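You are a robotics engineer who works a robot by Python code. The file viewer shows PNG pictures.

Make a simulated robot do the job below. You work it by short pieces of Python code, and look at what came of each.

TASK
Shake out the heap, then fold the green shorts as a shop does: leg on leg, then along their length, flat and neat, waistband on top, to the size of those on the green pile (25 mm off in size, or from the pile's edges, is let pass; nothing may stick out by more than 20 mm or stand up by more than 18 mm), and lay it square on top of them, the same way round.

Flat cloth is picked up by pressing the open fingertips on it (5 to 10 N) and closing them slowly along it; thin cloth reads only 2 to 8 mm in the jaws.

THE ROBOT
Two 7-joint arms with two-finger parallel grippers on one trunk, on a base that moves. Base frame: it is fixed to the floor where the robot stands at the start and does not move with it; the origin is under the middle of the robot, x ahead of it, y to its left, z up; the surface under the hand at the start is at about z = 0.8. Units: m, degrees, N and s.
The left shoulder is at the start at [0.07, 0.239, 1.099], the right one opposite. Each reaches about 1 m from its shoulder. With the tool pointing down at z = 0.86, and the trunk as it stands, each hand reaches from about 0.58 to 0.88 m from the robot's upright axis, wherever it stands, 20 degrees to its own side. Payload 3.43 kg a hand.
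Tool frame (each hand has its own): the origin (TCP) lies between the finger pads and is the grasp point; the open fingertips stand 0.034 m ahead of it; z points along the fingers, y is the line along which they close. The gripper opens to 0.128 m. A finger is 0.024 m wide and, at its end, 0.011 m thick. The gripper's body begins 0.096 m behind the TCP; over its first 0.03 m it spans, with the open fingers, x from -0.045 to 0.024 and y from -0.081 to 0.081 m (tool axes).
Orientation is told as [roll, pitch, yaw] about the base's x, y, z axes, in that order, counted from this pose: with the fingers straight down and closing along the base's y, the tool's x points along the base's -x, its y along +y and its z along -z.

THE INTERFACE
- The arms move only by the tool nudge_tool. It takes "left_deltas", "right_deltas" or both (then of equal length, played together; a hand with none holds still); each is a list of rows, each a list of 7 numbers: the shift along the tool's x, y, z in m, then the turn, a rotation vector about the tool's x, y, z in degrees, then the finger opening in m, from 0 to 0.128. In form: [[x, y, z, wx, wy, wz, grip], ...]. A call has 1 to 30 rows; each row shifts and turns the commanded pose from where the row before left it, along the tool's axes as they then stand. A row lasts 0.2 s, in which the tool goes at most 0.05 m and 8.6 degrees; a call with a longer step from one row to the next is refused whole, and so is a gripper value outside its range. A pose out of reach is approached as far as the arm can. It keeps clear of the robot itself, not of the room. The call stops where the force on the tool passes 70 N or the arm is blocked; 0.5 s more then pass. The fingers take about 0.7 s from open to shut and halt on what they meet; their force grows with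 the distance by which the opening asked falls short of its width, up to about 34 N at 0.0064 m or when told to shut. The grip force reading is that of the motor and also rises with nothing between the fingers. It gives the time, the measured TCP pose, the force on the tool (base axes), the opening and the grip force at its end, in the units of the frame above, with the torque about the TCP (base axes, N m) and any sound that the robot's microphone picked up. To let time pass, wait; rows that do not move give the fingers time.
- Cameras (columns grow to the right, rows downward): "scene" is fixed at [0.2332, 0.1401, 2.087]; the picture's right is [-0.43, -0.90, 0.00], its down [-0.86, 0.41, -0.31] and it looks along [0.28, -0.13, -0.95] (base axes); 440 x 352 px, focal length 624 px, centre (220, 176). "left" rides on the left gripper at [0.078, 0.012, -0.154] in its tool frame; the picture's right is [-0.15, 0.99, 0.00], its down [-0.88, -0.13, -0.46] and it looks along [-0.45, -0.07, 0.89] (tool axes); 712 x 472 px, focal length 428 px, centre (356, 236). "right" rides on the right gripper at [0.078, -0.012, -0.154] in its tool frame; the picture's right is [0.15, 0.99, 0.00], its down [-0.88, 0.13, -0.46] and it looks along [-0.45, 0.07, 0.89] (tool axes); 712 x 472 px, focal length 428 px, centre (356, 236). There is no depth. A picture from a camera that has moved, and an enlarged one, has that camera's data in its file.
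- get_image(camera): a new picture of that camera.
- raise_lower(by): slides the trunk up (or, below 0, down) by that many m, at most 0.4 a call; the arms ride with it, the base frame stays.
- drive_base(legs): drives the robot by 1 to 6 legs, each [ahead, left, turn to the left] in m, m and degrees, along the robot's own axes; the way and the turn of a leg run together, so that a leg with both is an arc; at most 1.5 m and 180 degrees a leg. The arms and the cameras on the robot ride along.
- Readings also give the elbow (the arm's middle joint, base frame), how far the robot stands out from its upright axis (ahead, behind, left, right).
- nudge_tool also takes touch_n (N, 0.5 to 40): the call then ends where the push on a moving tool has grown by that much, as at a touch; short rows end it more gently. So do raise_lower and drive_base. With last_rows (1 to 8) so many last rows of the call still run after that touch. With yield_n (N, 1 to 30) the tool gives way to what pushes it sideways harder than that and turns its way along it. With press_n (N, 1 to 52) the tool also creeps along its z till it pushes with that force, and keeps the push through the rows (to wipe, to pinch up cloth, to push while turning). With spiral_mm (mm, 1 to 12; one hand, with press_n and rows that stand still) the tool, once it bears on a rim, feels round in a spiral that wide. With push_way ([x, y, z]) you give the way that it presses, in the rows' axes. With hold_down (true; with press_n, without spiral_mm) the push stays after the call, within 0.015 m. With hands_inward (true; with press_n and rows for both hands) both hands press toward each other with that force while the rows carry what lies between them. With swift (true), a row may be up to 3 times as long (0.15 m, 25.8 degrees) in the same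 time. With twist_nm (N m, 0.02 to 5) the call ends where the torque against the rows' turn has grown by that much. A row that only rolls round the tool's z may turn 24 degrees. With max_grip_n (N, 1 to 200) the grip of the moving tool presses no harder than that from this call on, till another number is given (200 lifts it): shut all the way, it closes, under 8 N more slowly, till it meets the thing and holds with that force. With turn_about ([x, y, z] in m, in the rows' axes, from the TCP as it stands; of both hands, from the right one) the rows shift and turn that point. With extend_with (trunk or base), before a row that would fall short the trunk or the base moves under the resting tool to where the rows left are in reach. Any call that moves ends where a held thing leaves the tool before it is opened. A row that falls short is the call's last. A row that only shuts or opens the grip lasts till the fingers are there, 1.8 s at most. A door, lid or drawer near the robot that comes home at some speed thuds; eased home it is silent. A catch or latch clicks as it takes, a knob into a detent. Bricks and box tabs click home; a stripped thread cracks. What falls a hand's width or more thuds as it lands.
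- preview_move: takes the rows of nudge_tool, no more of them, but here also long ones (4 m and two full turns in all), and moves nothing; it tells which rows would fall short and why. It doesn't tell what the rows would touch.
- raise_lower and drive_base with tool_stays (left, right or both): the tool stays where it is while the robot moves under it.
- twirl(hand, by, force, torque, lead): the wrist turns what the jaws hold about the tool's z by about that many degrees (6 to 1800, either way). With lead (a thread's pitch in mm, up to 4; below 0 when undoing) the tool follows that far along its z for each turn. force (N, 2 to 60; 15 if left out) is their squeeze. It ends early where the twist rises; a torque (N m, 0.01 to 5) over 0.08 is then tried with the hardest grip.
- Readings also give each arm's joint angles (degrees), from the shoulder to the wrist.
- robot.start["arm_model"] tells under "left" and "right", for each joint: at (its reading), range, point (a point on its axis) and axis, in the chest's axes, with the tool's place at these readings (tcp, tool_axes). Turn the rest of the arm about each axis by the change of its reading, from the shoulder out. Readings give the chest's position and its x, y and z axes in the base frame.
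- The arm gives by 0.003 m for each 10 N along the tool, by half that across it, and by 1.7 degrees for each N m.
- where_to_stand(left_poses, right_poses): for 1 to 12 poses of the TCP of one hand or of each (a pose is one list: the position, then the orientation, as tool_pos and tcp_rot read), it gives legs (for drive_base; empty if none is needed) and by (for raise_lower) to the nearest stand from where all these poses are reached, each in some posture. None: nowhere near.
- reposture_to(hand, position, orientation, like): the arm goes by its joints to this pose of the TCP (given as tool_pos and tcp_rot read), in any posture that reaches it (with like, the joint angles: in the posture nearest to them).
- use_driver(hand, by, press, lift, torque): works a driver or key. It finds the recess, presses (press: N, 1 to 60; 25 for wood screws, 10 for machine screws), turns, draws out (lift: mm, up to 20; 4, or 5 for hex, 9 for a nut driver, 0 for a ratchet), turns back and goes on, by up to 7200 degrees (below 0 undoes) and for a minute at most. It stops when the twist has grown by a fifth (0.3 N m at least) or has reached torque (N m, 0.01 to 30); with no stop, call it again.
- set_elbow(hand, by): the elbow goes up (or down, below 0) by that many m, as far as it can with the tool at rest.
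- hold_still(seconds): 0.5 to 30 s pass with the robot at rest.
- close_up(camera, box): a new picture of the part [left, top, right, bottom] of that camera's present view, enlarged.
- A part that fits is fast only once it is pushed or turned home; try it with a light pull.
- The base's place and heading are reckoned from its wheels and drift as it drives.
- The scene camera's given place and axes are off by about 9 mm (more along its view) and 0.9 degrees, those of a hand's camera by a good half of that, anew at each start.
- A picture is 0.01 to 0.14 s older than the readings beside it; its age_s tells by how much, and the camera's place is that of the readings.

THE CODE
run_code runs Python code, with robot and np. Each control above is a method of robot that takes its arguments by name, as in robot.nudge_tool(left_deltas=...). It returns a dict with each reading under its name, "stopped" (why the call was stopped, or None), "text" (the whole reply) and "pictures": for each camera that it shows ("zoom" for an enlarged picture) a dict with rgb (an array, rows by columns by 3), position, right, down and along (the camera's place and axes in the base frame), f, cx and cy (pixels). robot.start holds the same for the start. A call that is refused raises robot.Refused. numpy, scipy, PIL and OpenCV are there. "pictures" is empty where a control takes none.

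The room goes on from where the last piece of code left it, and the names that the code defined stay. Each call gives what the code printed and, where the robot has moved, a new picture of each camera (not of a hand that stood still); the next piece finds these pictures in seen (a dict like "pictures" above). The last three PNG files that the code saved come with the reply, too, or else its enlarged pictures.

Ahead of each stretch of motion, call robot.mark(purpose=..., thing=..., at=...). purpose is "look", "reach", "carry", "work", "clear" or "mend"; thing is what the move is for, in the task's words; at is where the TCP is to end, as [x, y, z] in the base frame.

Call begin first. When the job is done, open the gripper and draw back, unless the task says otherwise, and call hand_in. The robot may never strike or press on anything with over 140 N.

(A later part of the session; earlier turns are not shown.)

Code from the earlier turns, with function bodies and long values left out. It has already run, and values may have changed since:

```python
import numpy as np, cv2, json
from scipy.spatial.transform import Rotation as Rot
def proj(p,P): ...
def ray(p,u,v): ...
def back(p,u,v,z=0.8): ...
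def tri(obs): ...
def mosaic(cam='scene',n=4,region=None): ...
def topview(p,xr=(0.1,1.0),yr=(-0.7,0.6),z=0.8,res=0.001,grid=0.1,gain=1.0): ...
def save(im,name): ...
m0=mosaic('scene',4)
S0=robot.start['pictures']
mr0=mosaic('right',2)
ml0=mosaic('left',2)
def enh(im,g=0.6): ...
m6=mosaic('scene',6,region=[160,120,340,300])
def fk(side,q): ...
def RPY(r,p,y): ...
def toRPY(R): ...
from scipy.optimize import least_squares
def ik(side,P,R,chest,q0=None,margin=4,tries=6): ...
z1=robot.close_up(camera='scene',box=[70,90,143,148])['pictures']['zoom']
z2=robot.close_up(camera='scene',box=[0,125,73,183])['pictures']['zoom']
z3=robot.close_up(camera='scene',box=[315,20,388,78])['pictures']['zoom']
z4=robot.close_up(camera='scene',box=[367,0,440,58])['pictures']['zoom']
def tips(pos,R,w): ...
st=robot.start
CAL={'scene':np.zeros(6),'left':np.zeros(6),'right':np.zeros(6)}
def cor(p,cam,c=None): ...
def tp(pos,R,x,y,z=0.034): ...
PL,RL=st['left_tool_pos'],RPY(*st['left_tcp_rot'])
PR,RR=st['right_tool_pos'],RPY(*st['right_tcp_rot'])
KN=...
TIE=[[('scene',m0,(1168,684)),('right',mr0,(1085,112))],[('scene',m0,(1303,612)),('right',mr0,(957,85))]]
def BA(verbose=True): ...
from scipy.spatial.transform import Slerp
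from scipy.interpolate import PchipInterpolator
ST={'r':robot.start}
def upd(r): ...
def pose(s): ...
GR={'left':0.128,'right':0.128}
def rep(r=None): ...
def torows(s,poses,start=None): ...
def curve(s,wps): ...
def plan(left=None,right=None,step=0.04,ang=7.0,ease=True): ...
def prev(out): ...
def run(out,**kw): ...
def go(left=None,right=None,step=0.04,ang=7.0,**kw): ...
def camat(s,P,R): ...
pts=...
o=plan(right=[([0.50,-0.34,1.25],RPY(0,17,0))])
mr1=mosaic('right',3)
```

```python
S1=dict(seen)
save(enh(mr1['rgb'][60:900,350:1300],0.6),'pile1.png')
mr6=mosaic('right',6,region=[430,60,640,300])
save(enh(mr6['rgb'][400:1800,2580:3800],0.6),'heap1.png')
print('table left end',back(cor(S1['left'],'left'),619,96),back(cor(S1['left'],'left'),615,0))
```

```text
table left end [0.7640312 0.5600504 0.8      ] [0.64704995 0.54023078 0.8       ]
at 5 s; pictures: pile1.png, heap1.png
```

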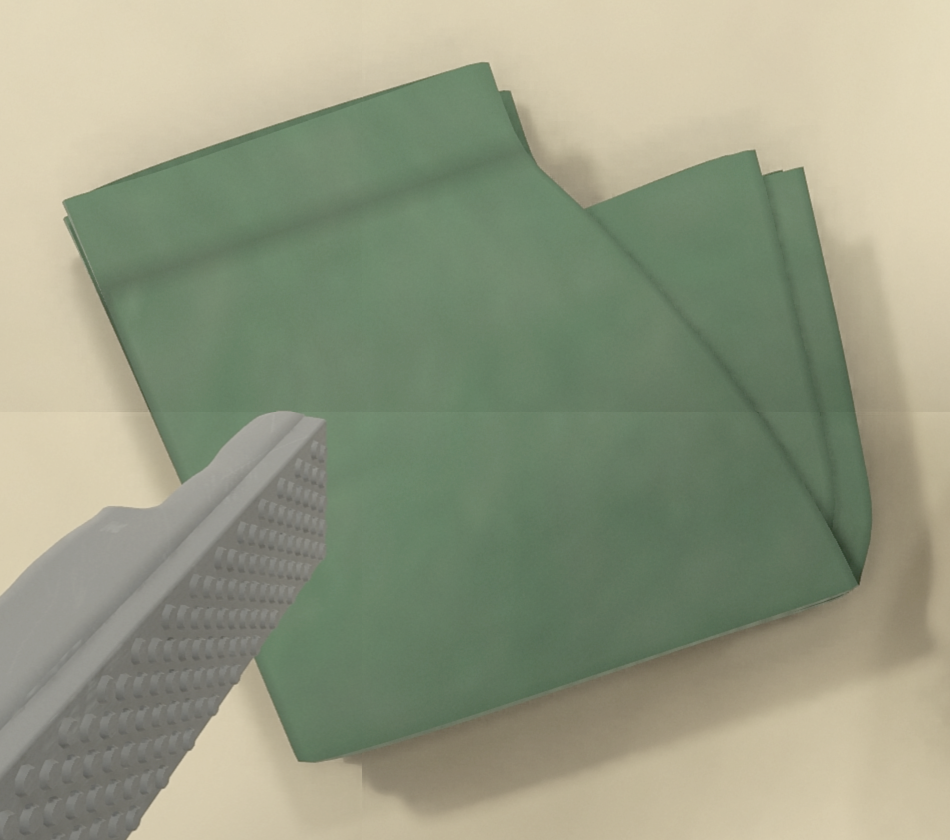

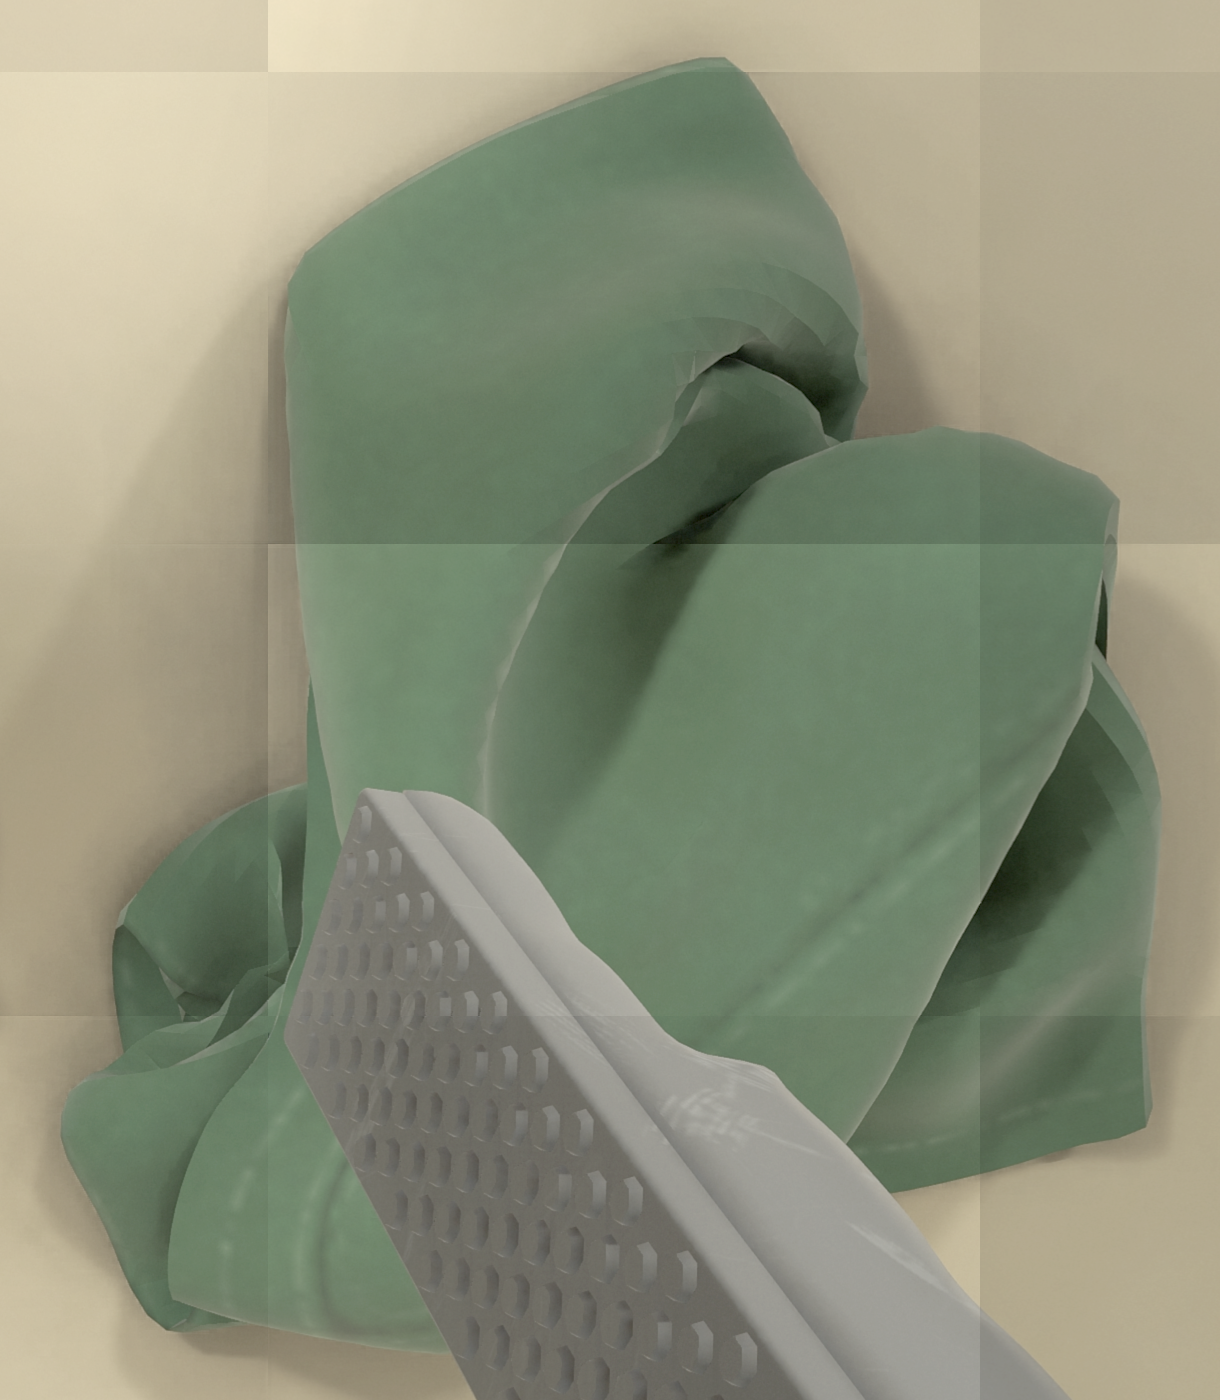

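```python
TIE=[[('scene',m0,(1168,684)),('right',mr0,(1085,112)),('right',mr6,(2580+124,400+926))],
     [('scene',m0,(1303,612)),('right',mr0,(957,85)),('right',mr1,(1210,645))],
     [('scene',m0,(1594,243)),('right',mr0,(420,259)),('right',mr1,(650,821))],
     [('scene',m0,(1607,857)),('right',mr1,(1105,210))],
     [('scene',m0,(1564,872)),('right',mr1,(1153,227))],
     [('scene',m0,(691,880)),('right',mr6,(2580+1148,400+1122))],
     [('scene',m0,(1030,548)),('right',mr0,(1082,313)),('right',mr6,(2580+168,400+1330))],
     ]
BA()
c1=cor(mr1,'right')
for z in (0.83,0.85):
    print(z,[np.round(back(c1,u+350,v+60,z)[:2],3) for u,v in[(300,761),(860,585),(755,150),(803,167),(488,63),(64,201),(537,165),(583,209)]])
save(enh(topview(c1,xr=(0.2,0.75),yr=(-0.7,0.15),z=0.84,res=0.0007,grid=0.05),0.7),'t1.png')
```

```text
scene [ 2.4  1.1 13. ] [-0.5   0.04  0.28]
left [-2.9 -1.9  4.8] [ 0.02 -0.07 -0.2 ]
right [-0.7  0.2 -7. ] [-0.21 -0.21 -0.25]
[-1.4  0.7  1.  -0.5  1.4 -0.5 -0.   0.7 -0.6 -0.4  0.5 -0.6  0.1  1.
  0.  -0.6 -0.4  0.3 -0.1 -0.3  0.5  0.8 -0.4 -1.2 -0.2  0.5 -0.4 -0.1
  0.5 -0.4 -0.8  0.3 -0.2 -0.1  0.1 -0.4 -0.2  0.2  0.2  0.3 -0.  -0.
 -0.   0.4 -0.2 -0.1 -0.1 -0.1 -0.1 -0.1 -0.1 -0.1  0.   0.1  0.   0.1
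  0.2  0.1 -0.5 -0.2  0.6  0.4]
[[ 0.539 -0.177  0.809]
 [ 0.536 -0.252  0.838]
 [ 0.656 -0.499  0.839]
 [ 0.353 -0.329  0.837]
 [ 0.356 -0.307  0.833]
 [ 0.552  0.096  0.805]
 [ 0.638 -0.145  0.812]]
0.83 [array([ 0.658, -0.502]), array([ 0.537, -0.25 ]), array([ 0.352, -0.329]), array([ 0.356, -0.307]), array([ 0.335, -0.449]), array([ 0.419, -0.625]), array([ 0.373, -0.423]), array([ 0.389, -0.401])]
0.85 [array([ 0.652, -0.497]), array([ 0.535, -0.254]), array([ 0.356, -0.33 ]), array([ 0.36 , -0.308]), array([ 0.339, -0.446]), array([ 0.421, -0.616]), array([ 0.376, -0.421]), array([ 0.391, -0.399])]
at 5 s; pictures: t1.png
```

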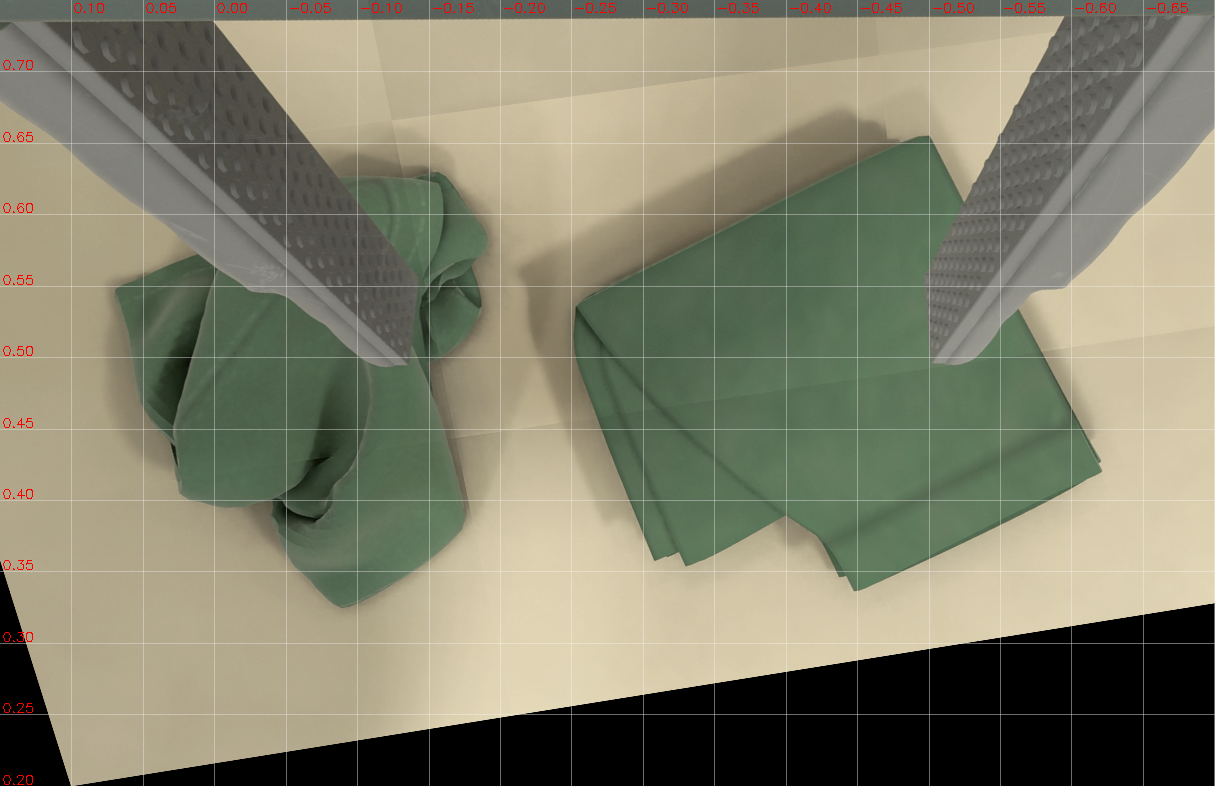

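```python
robot.mark(purpose='reach',thing='green shorts, waistband',at=[0.56,-0.18,0.98])
o=plan(right=[([0.56,-0.18,0.98],RPY(0,0,10))]); prev(o); run(o)
mr2=mosaic('right',3)
save(enh(mr2['rgb'][:1050,450:1900],0.6),'mr2.png')
```

```text
preview 8 rows: every row is in reach
t 7.3 stopped None chest [0.0058, -0.0002, 1.2789]
  left [0.7, 0.2165, 1.2493] [0.1, 0.1, 0.0] F [0.0, -0.2, -0.2] w 0.128 gf 0.1 q [114.8, 28.9, -102.1, 72.3, 110.4, -96.8, 42.4]
  right [0.5593, -0.1791, 0.9802] [0.2, 0.1, 9.9] F [-0.4, -0.3, 0.2] w 0.128 gf 0.1 q [104.8, 35.0, -120.4, 111.2, -86.1, 65.3, -117.8]
at 7 s; pictures: scene, right, mr2.png
```

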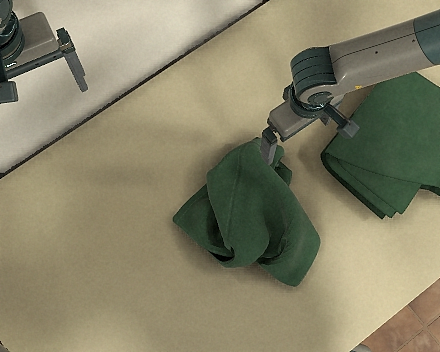

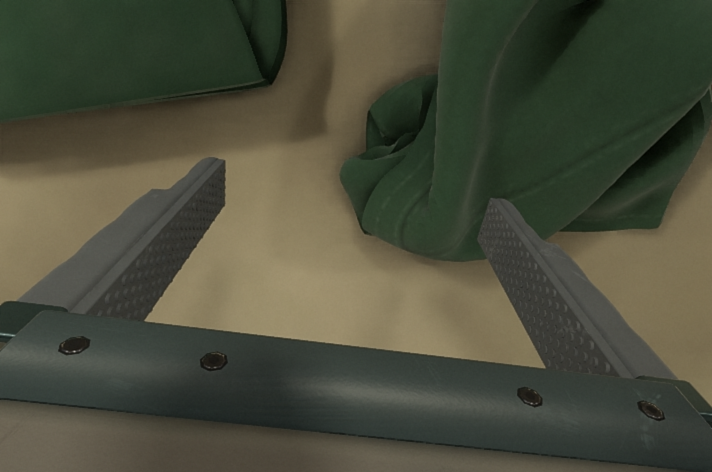

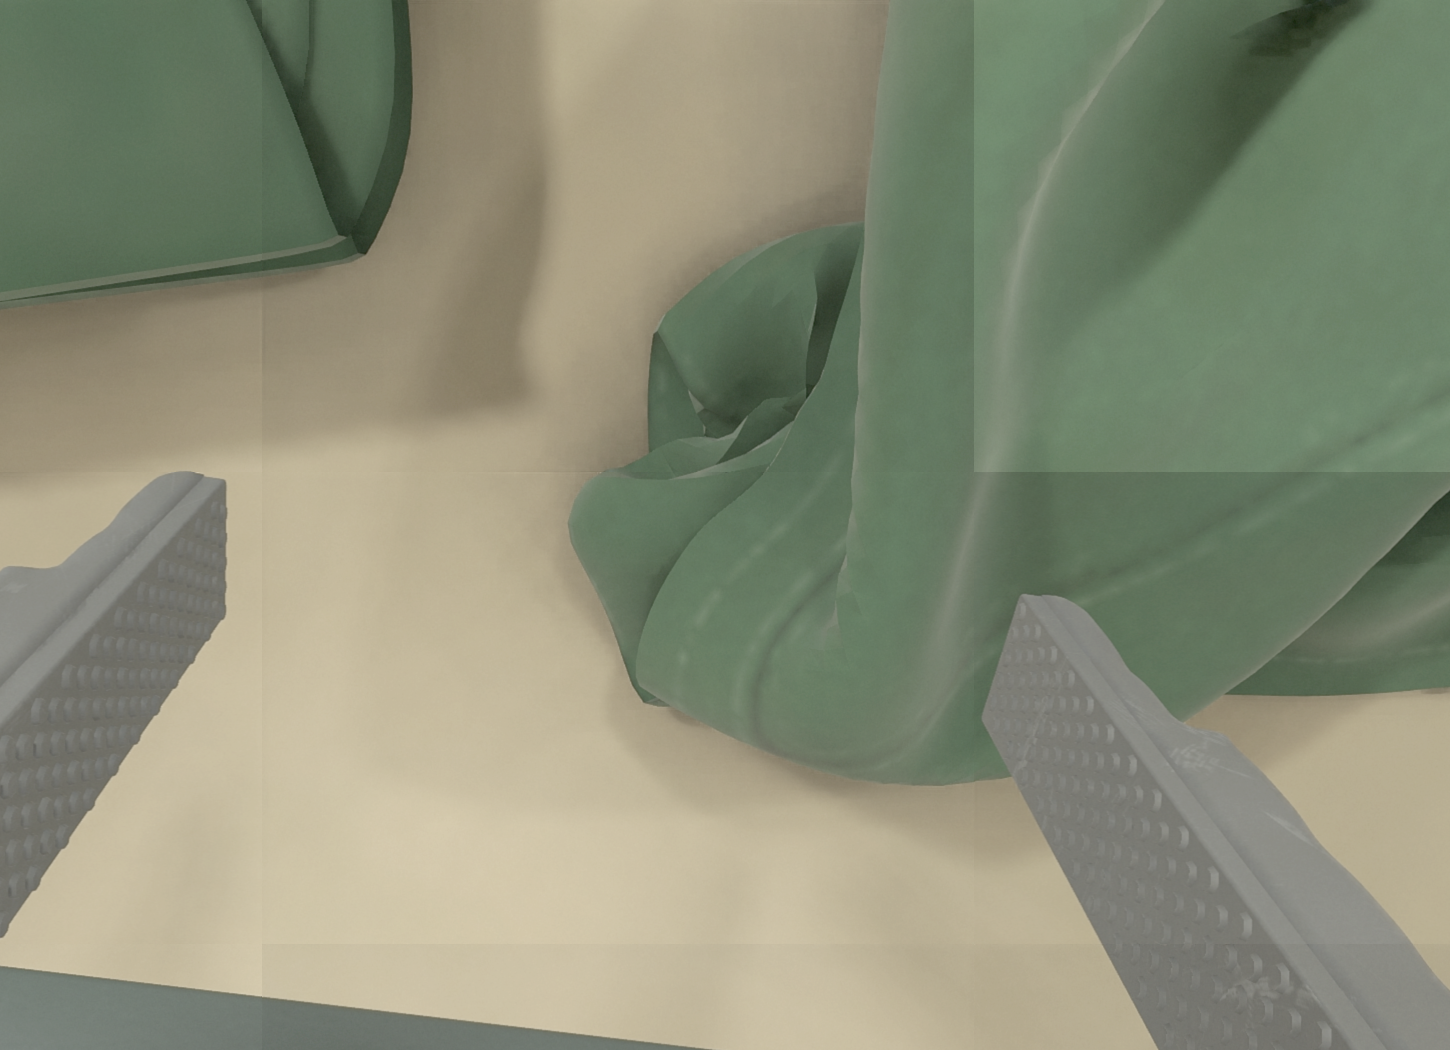

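```python
def detail(im,s=12,k=6,b=1.5):
    g=im[...,1].astype(np.float32)+1
    l=np.log(cv2.GaussianBlur(g,(0,0),b)); d=l-cv2.GaussianBlur(l,(0,0),s)
    return np.clip(enh(im,0.6)*np.exp(k*np.clip(d,-.12,.12))[...,None],0,255).astype(np.uint8)
save(detail(mr2['rgb'][:900,950:2136]),'d1.png')
save(detail(m6['rgb'][780:1760,1000:1960],b=2),'d2.png')
save(detail(cv2.resize(mr0['rgb'][:400,1000:],None,fx=2,fy=2,interpolation=cv2.INTER_CUBIC)),'d3.png')
```

```text
at 7 s; pictures: d1.png, d2.png, d3.png
```

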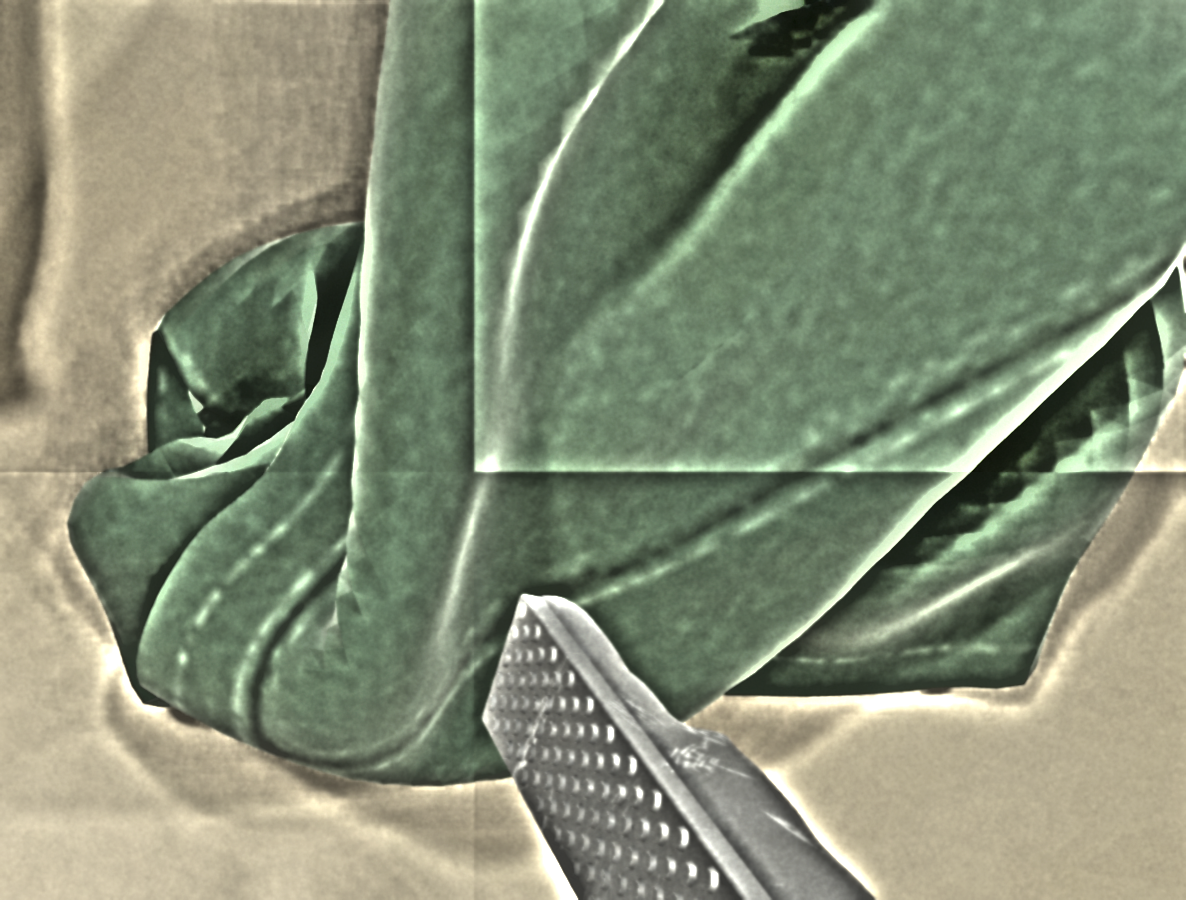

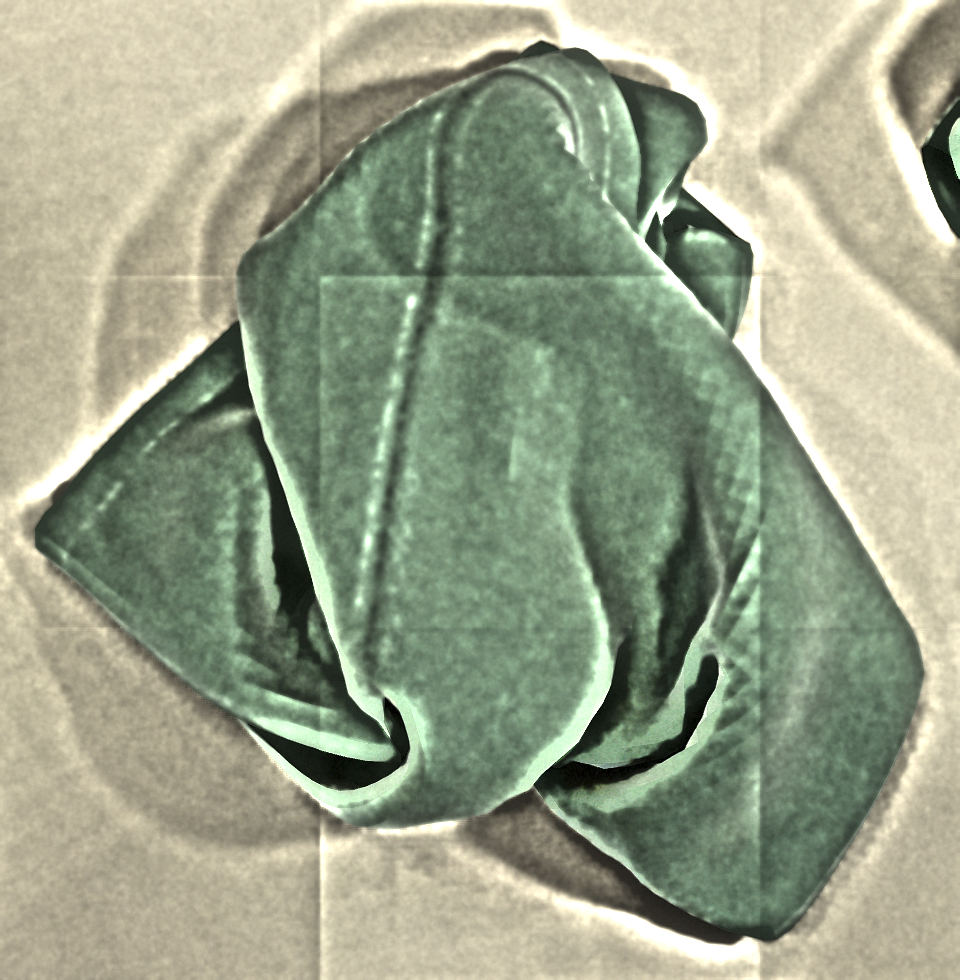

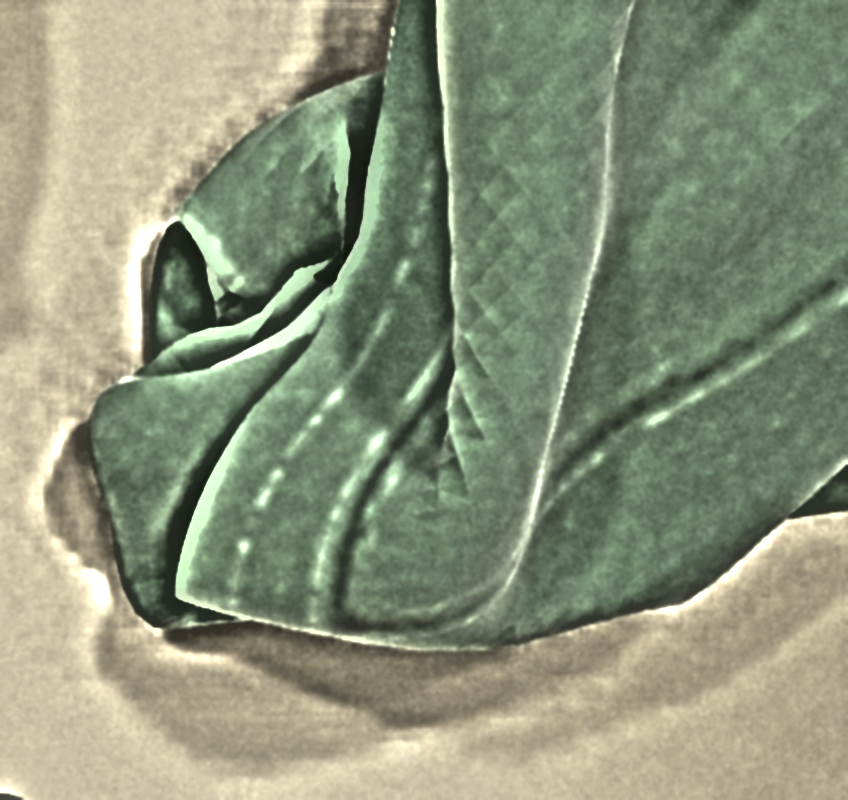

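```python
TIE[0].append(('right',mr2,(450+657,331))); TIE[1].append(('right',mr2,(450+345,237))); TIE[5].append(('right',mr2,(950+1027,683))); TIE[6].append(('right',mr2,(450+646,703)))
BA()
c2=cor(mr2,'right')
save(enh(topview(c2,xr=(0.46,0.68),yr=(-0.28,-0.04),z=0.815,res=0.00025,grid=0.02),0.6),'t2.png')
```

```text
scene [ 3.4  3.2 13.4] [-0.39 -0.01  0.3 ]
left [-2.9 -1.9  4.8] [ 0.02 -0.07 -0.2 ]
right [-1.2 -0.2 -7.4] [-0.29 -0.07 -0.2 ]
[-1.4  0.9  1.1 -0.3  1.5 -0.6  0.1  0.6 -0.5 -0.5  0.6 -0.4  0.2  1.2
 -0.1 -0.5 -0.6  0.3 -0.1 -0.3  0.5  0.8 -0.4 -1.2 -0.2  0.5 -0.5 -0.
  0.7 -0.2 -0.9  0.2 -0.3 -0.3 -0.4 -0.1  0.3 -0.  -0.3  0.3 -0.2 -0.4
  0.2  0.4  0.   0.1 -0.   0.4 -0.2 -0.1 -0.1 -0.2 -0.2 -0.1 -0.1 -0.2
 -0.2 -0.6  0.1  0.5  0.2 -1.1  0.2  0.2 -0.3 -0.   0.6  0.3 -0.2 -0. ]
[[ 0.539 -0.176  0.81 ]
 [ 0.537 -0.251  0.839]
 [ 0.655 -0.498  0.842]
 [ 0.354 -0.328  0.838]
 [ 0.357 -0.306  0.834]
 [ 0.552  0.096  0.808]
 [ 0.638 -0.145  0.813]]
at 7 s; pictures: t2.png
```

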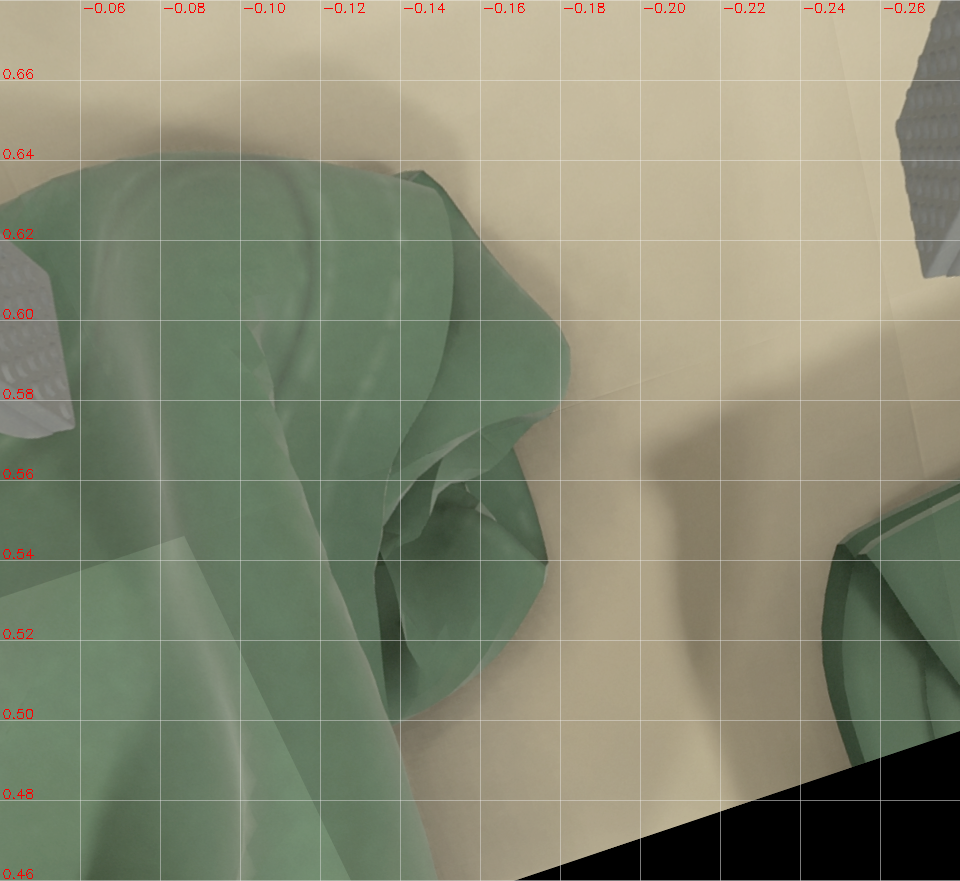

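```python
robot.mark(purpose='reach',thing='green shorts, waistband corner',at=[0.537,-0.170,0.836])
Rg=RPY(0,0,12)
go(right=[([0.538,-0.173,0.92],Rg,0.048),([0.537,-0.170,0.862],Rg,0.048)])
r=go(right=[([0.537,-0.170,0.822],Rg,0.048)],step=0.004,touch_n=5)
print(r['text'])
```

```text
t 9.2 stopped None chest [0.006, -0.0, 1.2796]
  left [0.7001, 0.2167, 1.2491] [0.1, 0.1, 0.0] F [0.0, 0.3, -0.1] w 0.128 gf 0.0 q [114.8, 28.9, -102.1, 72.4, 110.3, -96.7, 42.4]
  right [0.5381, -0.1712, 0.8621] [0.0, -0.1, 12.0] F [-0.2, 0.4, 0.5] w 0.048 gf 0.0 q [93.4, 31.9, -124.9, 109.5, -99.5, 57.9, -112.4]
t 11.3 stopped stopped in row 8 (right hand): the force on the tool changed by as much as was asked; the commanded pose now lies on the row's line, as far along as the tool got chest [0.0057, 0.0002, 1.2796]
  left [0.7001, 0.2167, 1.2489] [0.1, 0.1, 0.0] F [-0.2, -0.2, -0.4] w 0.128 gf 0.1 q [114.7, 28.9, -102.1, 72.3, 110.3, -96.7, 42.4]
  right [0.5375, -0.1702, 0.8412] [0.5, -0.1, 12.0] F [-0.9, -0.2, 4.0] w 0.048 gf 0.3 q [91.0, 31.5, -125.0, 107.9, -101.1, 56.6, -112.6]
clock: 11.3
left_tool_pos: [0.7001, 0.2167, 1.2489]
left_tcp_rot: [0.1, 0.1, 0.0]
left_ft_force: [-0.2, -0.2, -0.4]
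left_ft_torque: [0.01, -0.04, 0.0]
left_grip_width: 0.128
left_gripper_force: 0.1
left_joint angles: [114.7, 28.9, -102.1, 72.3, 110.3, -96.7, 42.4]
left_elbow: [0.428, 0.418, 1.437]
right_tool_pos: [0.5375, -0.1702, 0.8412]
right_tcp_rot: [0.5, -0.1, 12.0]
right_ft_force: [-0.9, -0.2, 4.0]
right_ft_torque: [0.2, -0.04, 0.02]
right_grip_width: 0.048
right_gripper_force: 0.3
right_joint angles: [91.0, 31.5, -125.0, 107.9, -101.1, 56.6, -112.6]
right_elbow: [0.449, -0.441, 1.268]
right joints allow a turn about the tool's z of: [290.0, -60.0]
trunk travel left (down, up): [-0.76, 0.18]
robot x, y, heading: [-0.0009, 0.0006, -0.0]
stands out: [0.76, 0.3, 0.5, 0.52]
chest position: [0.0057, 0.0002, 1.2796]
chest axes: [[1.0, 0.0, -0.0045], [0.0, 1.0, -0.0001], [0.0045, 0.0001, 1.0]]
stopped in row 8 (right hand): the force on the tool changed by as much as was asked; the commanded pose now lies on the row's line, as far along as the tool got
at 11 s; pictures: scene, right
```

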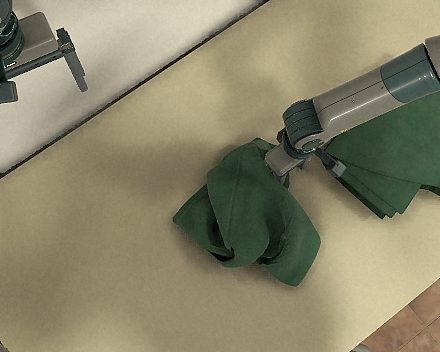

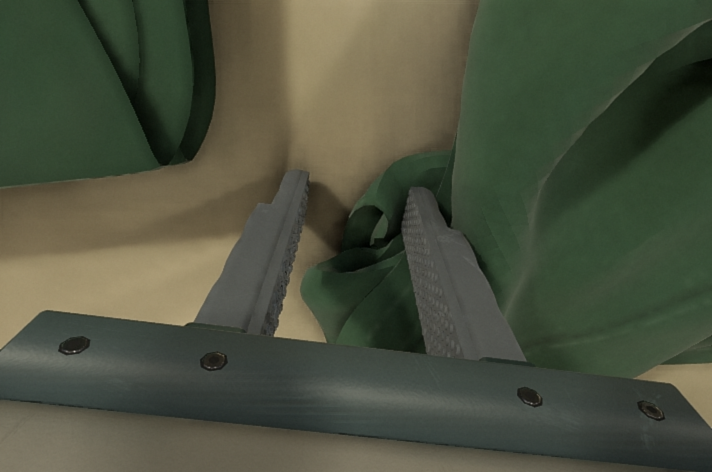

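```python
def closerows(w0,n=8): return [[0,0,0,0,0,0,float(g)] for g in np.linspace(w0,0,n+1)[1:]]+[[0,0,0,0,0,0,0.0]]
r=run({'right':closerows(0.048)},press_n=7)
z=robot.close_up(camera='right',box=[240,110,500,330])
```

```text
t 20.6 stopped None chest [0.0052, 0.0005, 1.2797]
  left [0.6998, 0.2171, 1.2492] [0.0, 0.1, 0.0] F [-0.3, -0.2, -0.2] w 0.128 gf 0.1 q [114.7, 28.8, -102.1, 72.3, 110.3, -96.7, 42.4]
  right [0.5374, -0.1696, 0.8405] [0.1, -0.2, 12.3] F [-0.9, 1.7, 7.3] w 0.0075 gf 7.1 q [90.9, 31.3, -125.0, 107.8, -101.5, 56.8, -112.6]
at 21 s; pictures: scene, right, 099_zoom.png
```

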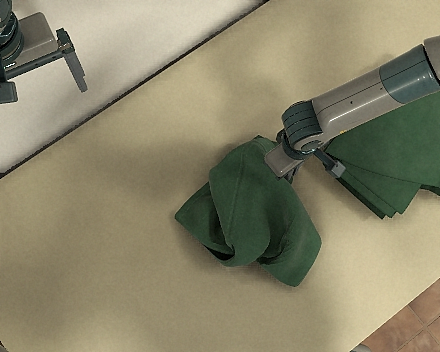

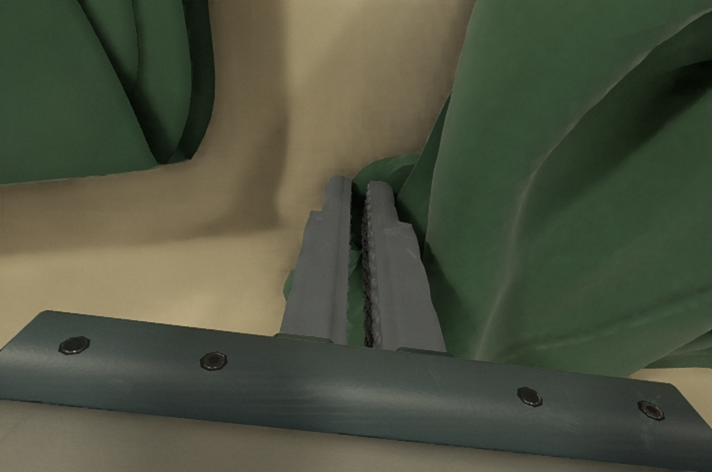

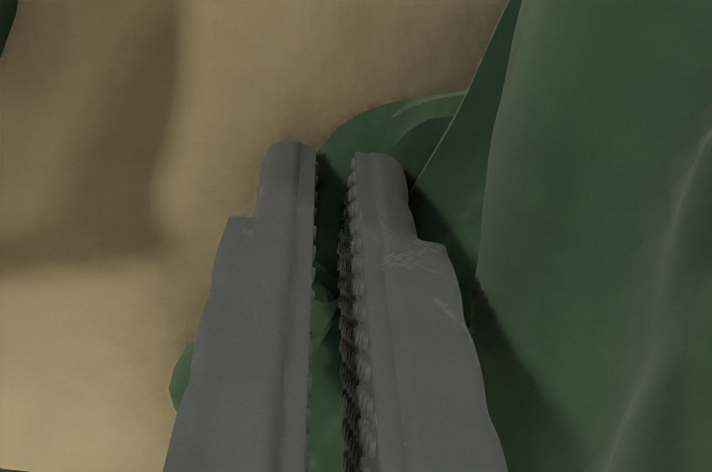

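```python
robot.mark(purpose='work',thing='green shorts, lift out of the heap',at=[0.52,-0.08,1.12])
r=go(right=[([0.536,-0.165,0.92],Rg,0.0),([0.52,-0.08,1.12],Rg,0.0)],step=0.03)
```

```text
t 21.6 stopped stopped in row 3 (right hand): the held thing left the tool; the commanded pose is now the measured one chest [0.0053, 0.0003, 1.2796]
  left [0.6996, 0.2171, 1.2496] [0.0, 0.1, 0.0] F [-0.3, -0.2, 0.3] w 0.128 gf 0.1 q [114.8, 28.9, -102.1, 72.4, 110.3, -96.8, 42.4]
  right [0.5357, -0.1658, 0.9145] [-0.3, 0.1, 11.8] F [-0.2, 0.2, -0.2] w 0.0 gf 17.0 q [97.7, 33.0, -121.8, 112.8, -95.2, 62.4, -112.5]
at 22 s; pictures: scene, right
```

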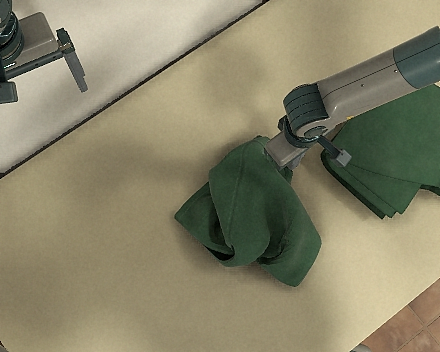

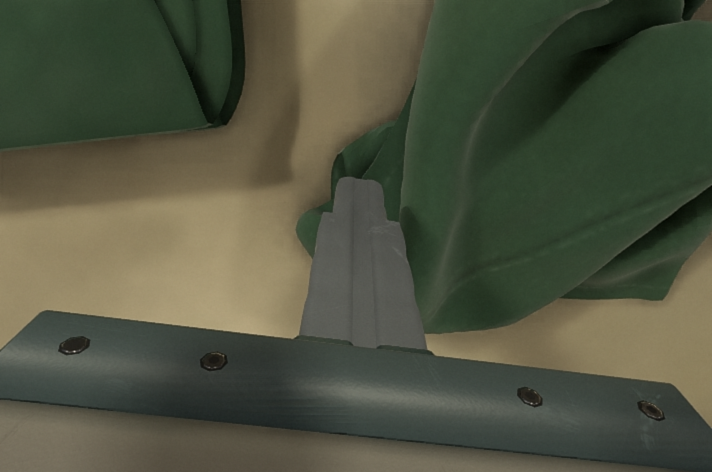

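```python
robot.mark(purpose='mend',thing='green shorts, waistband corner',at=[0.537,-0.166,0.915])
r=run({'right':[[0,0,0,0,0,0,0.075]]})
mr3=mosaic('right',3,region=[240,0,470,310]); c3=cor(mr3,'right')
save(enh(topview(c3,xr=(0.46,0.68),yr=(-0.28,-0.04),z=0.812,res=0.00025,grid=0.02),0.6),'t3.png')
save(enh(mr3['rgb'][200:950,720:1420],0.5),'mr3.png')
```

```text
t 22.4 stopped None chest [0.006, 0.0, 1.2796]
  left [0.7003, 0.2167, 1.2491] [0.1, 0.1, 0.0] F [0.0, -0.1, -0.3] w 0.128 gf 0.2 q [114.8, 28.9, -102.1, 72.4, 110.3, -96.7, 42.4]
  right [0.5363, -0.1658, 0.9141] [-0.3, 0.3, 11.8] F [-0.1, -0.3, -0.2] w 0.075 gf 0.1 q [97.6, 33.0, -121.7, 112.6, -94.9, 62.5, -112.7]
at 22 s; pictures: scene, right, t3.png, mr3.png
```

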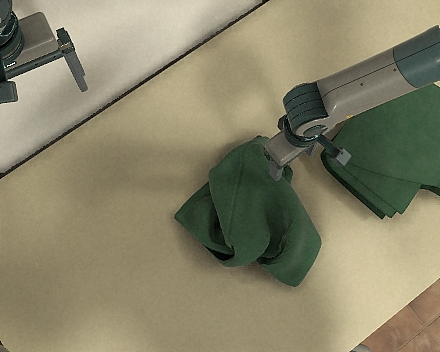

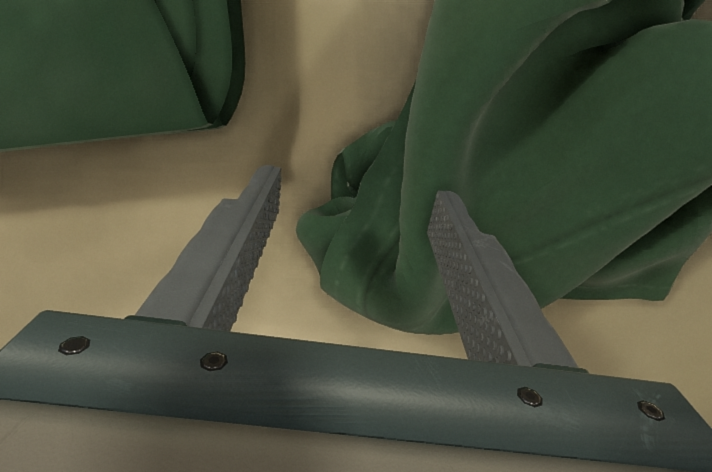

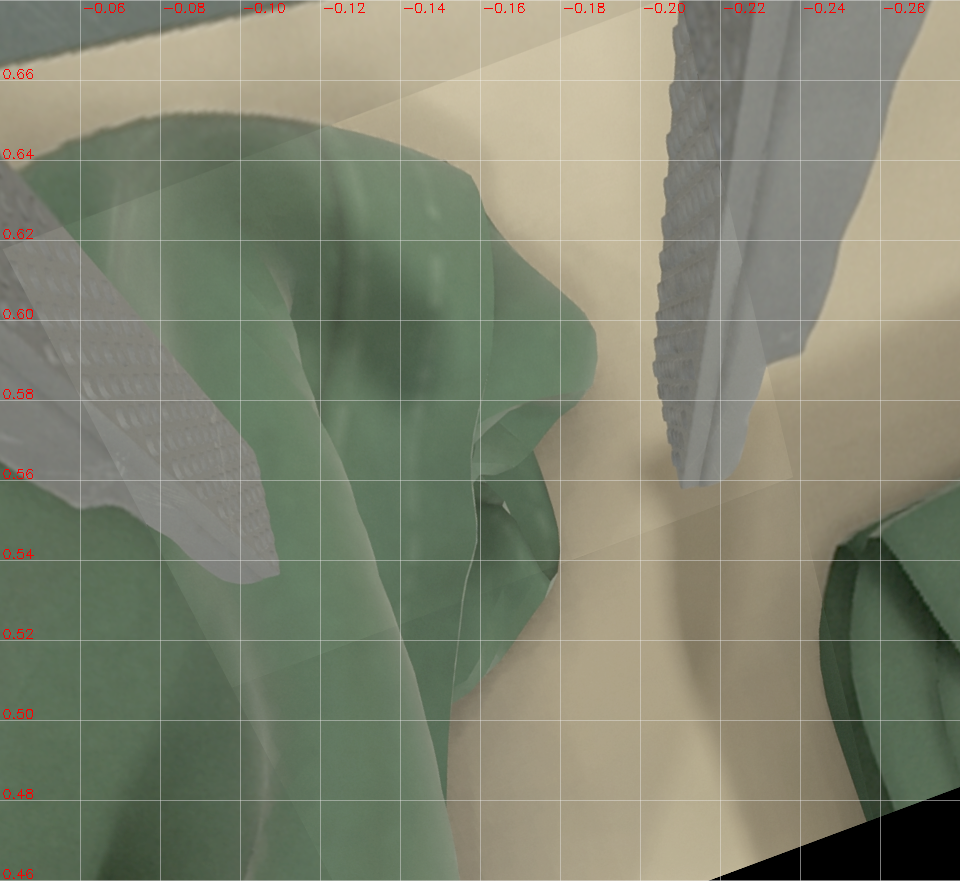

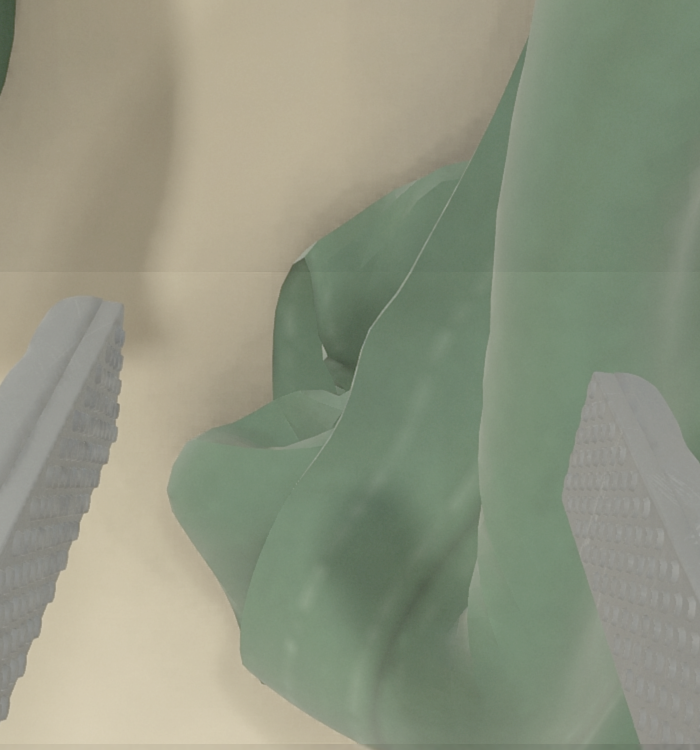

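```python
robot.mark(purpose='mend',thing='green shorts, waistband',at=[0.603,-0.152,0.84])
Rg=RPY(0,0,8)
go(right=[([0.598,-0.155,0.91],Rg,0.09),([0.603,-0.153,0.875],Rg,0.09)])
r=go(right=[([0.603,-0.153,0.825],Rg,0.09)],step=0.005,touch_n=6)
z=robot.close_up(camera='right',box=[160,60,560,330])
```

```text
t 23.6 stopped None chest [0.006, 0.0001, 1.2805]
  left [0.6999, 0.2168, 1.2492] [0.1, 0.1, 0.0] F [-0.3, -0.1, 0.2] w 0.128 gf 0.1 q [114.7, 29.0, -102.1, 72.6, 110.3, -96.6, 42.5]
  right [0.6027, -0.1532, 0.8753] [0.1, -0.1, 8.1] F [-0.7, 0.6, 0.2] w 0.09 gf 0.0 q [92.4, 27.9, -120.6, 97.2, -92.0, 60.3, -118.8]
t 25.7 stopped stopped in row 8 (right hand): the force on the tool changed by as much as was asked; the commanded pose now lies on the row's line, as far along as the tool got chest [0.0062, 0.0003, 1.2804]
  left [0.7006, 0.2169, 1.2485] [0.1, 0.2, 0.0] F [-0.3, -0.2, 0.2] w 0.128 gf 0.0 q [114.7, 28.9, -102.1, 72.4, 110.3, -96.7, 42.4]
  right [0.6034, -0.1528, 0.8491] [0.4, -0.2, 8.2] F [-1.1, -0.6, 3.4] w 0.09 gf 0.1 q [89.7, 27.4, -120.7, 95.2, -93.7, 58.7, -119.3]
at 26 s; pictures: scene, right, 110_zoom.png
```

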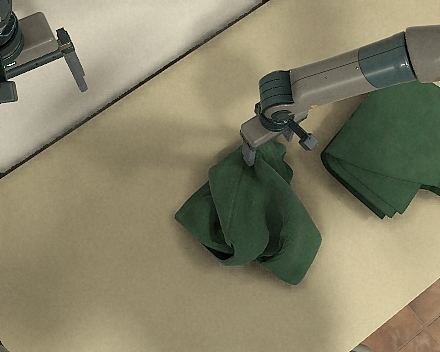

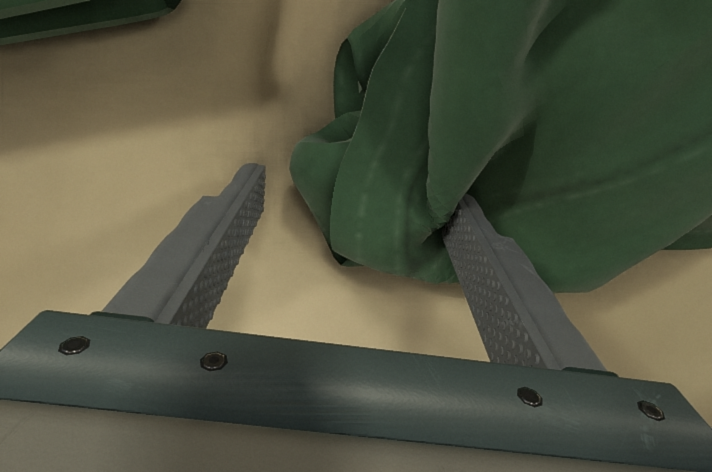

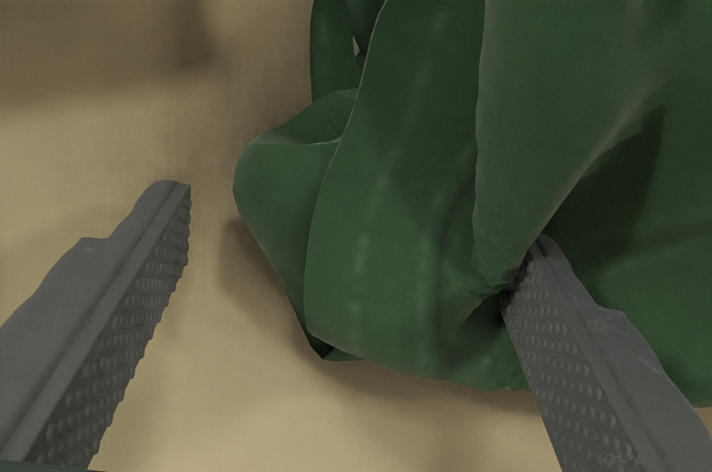

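```python
Z=[0,0,0,0,0,0]
r=run({'right':[Z+[0.06],Z+[0.03],Z+[0.0],Z+[0.0],Z+[0.0],Z+[0.0]]},press_n=5)
z=robot.close_up(camera='right',box=[160,60,560,330])
```

```text
t 29.1 stopped None chest [0.0057, 0.0003, 1.2805]
  left [0.7, 0.217, 1.249] [0.0, 0.1, 0.0] F [0.4, 0.1, -0.1] w 0.128 gf 0.1 q [114.7, 28.9, -102.1, 72.5, 110.3, -96.7, 42.4]
  right [0.6033, -0.1523, 0.8492] [-0.1, 0.0, 8.0] F [-0.5, -0.1, 4.4] w 0.008 gf 34.2 q [89.7, 27.1, -120.7, 95.0, -93.6, 59.2, -119.0]
at 29 s; pictures: scene, right, 113_zoom.png
```

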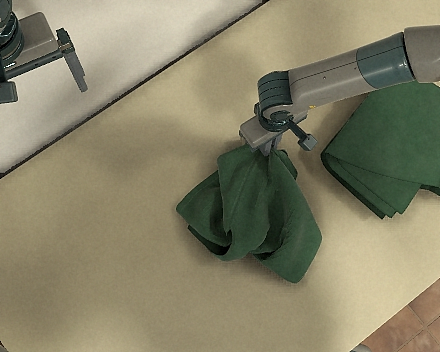

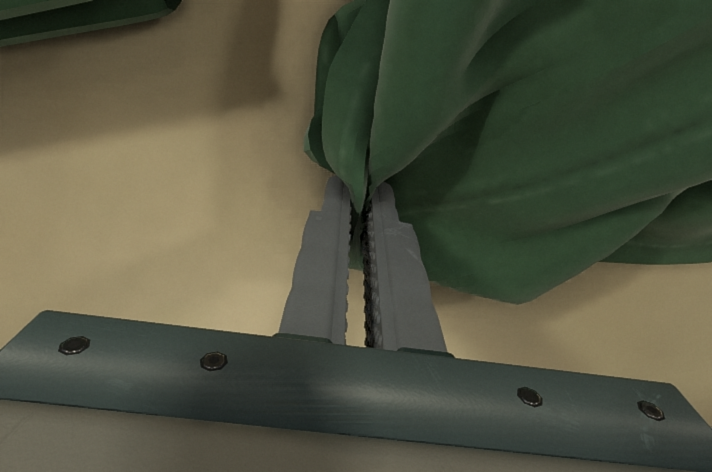

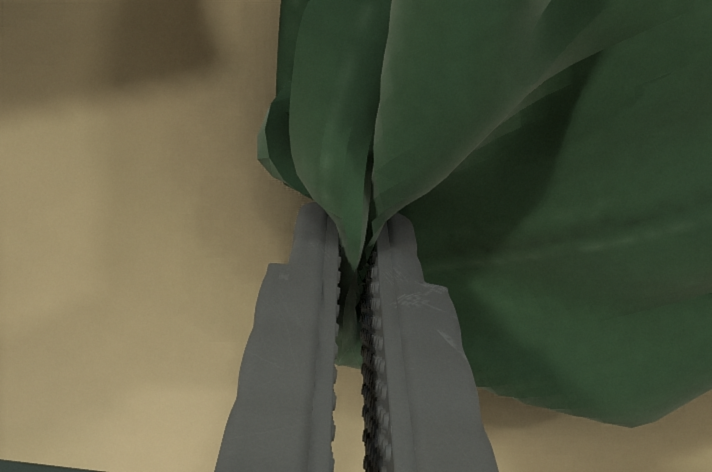

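```python
def Rdir(z,xh):
    z=np.array(z,float);z/=np.linalg.norm(z);x=np.array(xh,float);x-=z*(x@z);x/=np.linalg.norm(x)
    return np.stack([x,np.cross(z,x),z],1)
def chest(): return np.array(ST['r']['chest position'])
def qnow(s): return ST['r'][s+'_joint angles']
def chk(s,P,R,q=None):
    e,q=ik(s,np.array(P,float),R,chest(),q0=qnow(s) if q is None else q,tries=2); pts=fk(s,q)[2]+chest()
    print(s,P,'err %.2f'%e,np.round(q),'elbow',np.round(pts[3],2),'wrist',np.round(pts[5],2)); return q
for xh in([0,0,1],[0,0,-1],[-1,0,0]):
    chk('left',[0.42,0.28,1.30],Rdir([0.35,-0.92,-0.15],xh))
chk('right',[0.53,-0.04,1.40],RPY(0,0,8))
o=plan(right=[([0.595,-0.13,0.98],Rg,0),([0.55,-0.06,1.2],Rg,0),([0.53,-0.04,1.40],Rg,0)],
       left=[([0.62,0.25,1.26],RPY(-10,0,20)),([0.5,0.28,1.29],Rdir([0.2,-0.65,-0.7],[-0.5,-0.7,0.5])),([0.42,0.28,1.30],Rdir([0.35,-0.92,-0.15],[0,0,1]))],step=0.035)
prev(o);
```

```text
left [0.42, 0.28, 1.3] err 0.00 [111.  97. -99. 133. 157. -38. 121.] elbow [0.05 0.67 1.27] wrist [0.34 0.5  1.34]
left [0.42, 0.28, 1.3] err 0.00 [ 122.   97. -109.  133.  154.  -38.  -57.] elbow [0.06 0.67 1.26] wrist [0.34 0.5  1.34]
left [0.42, 0.28, 1.3] err 0.00 [ 122.   97. -109.  133.  154.  -38.   30.] elbow [0.06 0.67 1.26] wrist [0.34 0.5  1.34]
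right [0.53, -0.04, 1.4] err 0.00 [ 125.   18.  -86.   85.  -57.  106. -115.] elbow [ 0.41 -0.34  1.52] wrist [ 0.53 -0.04  1.64]
preview 20 rows: every row is in reach
at 29 s; pictures: scene
```

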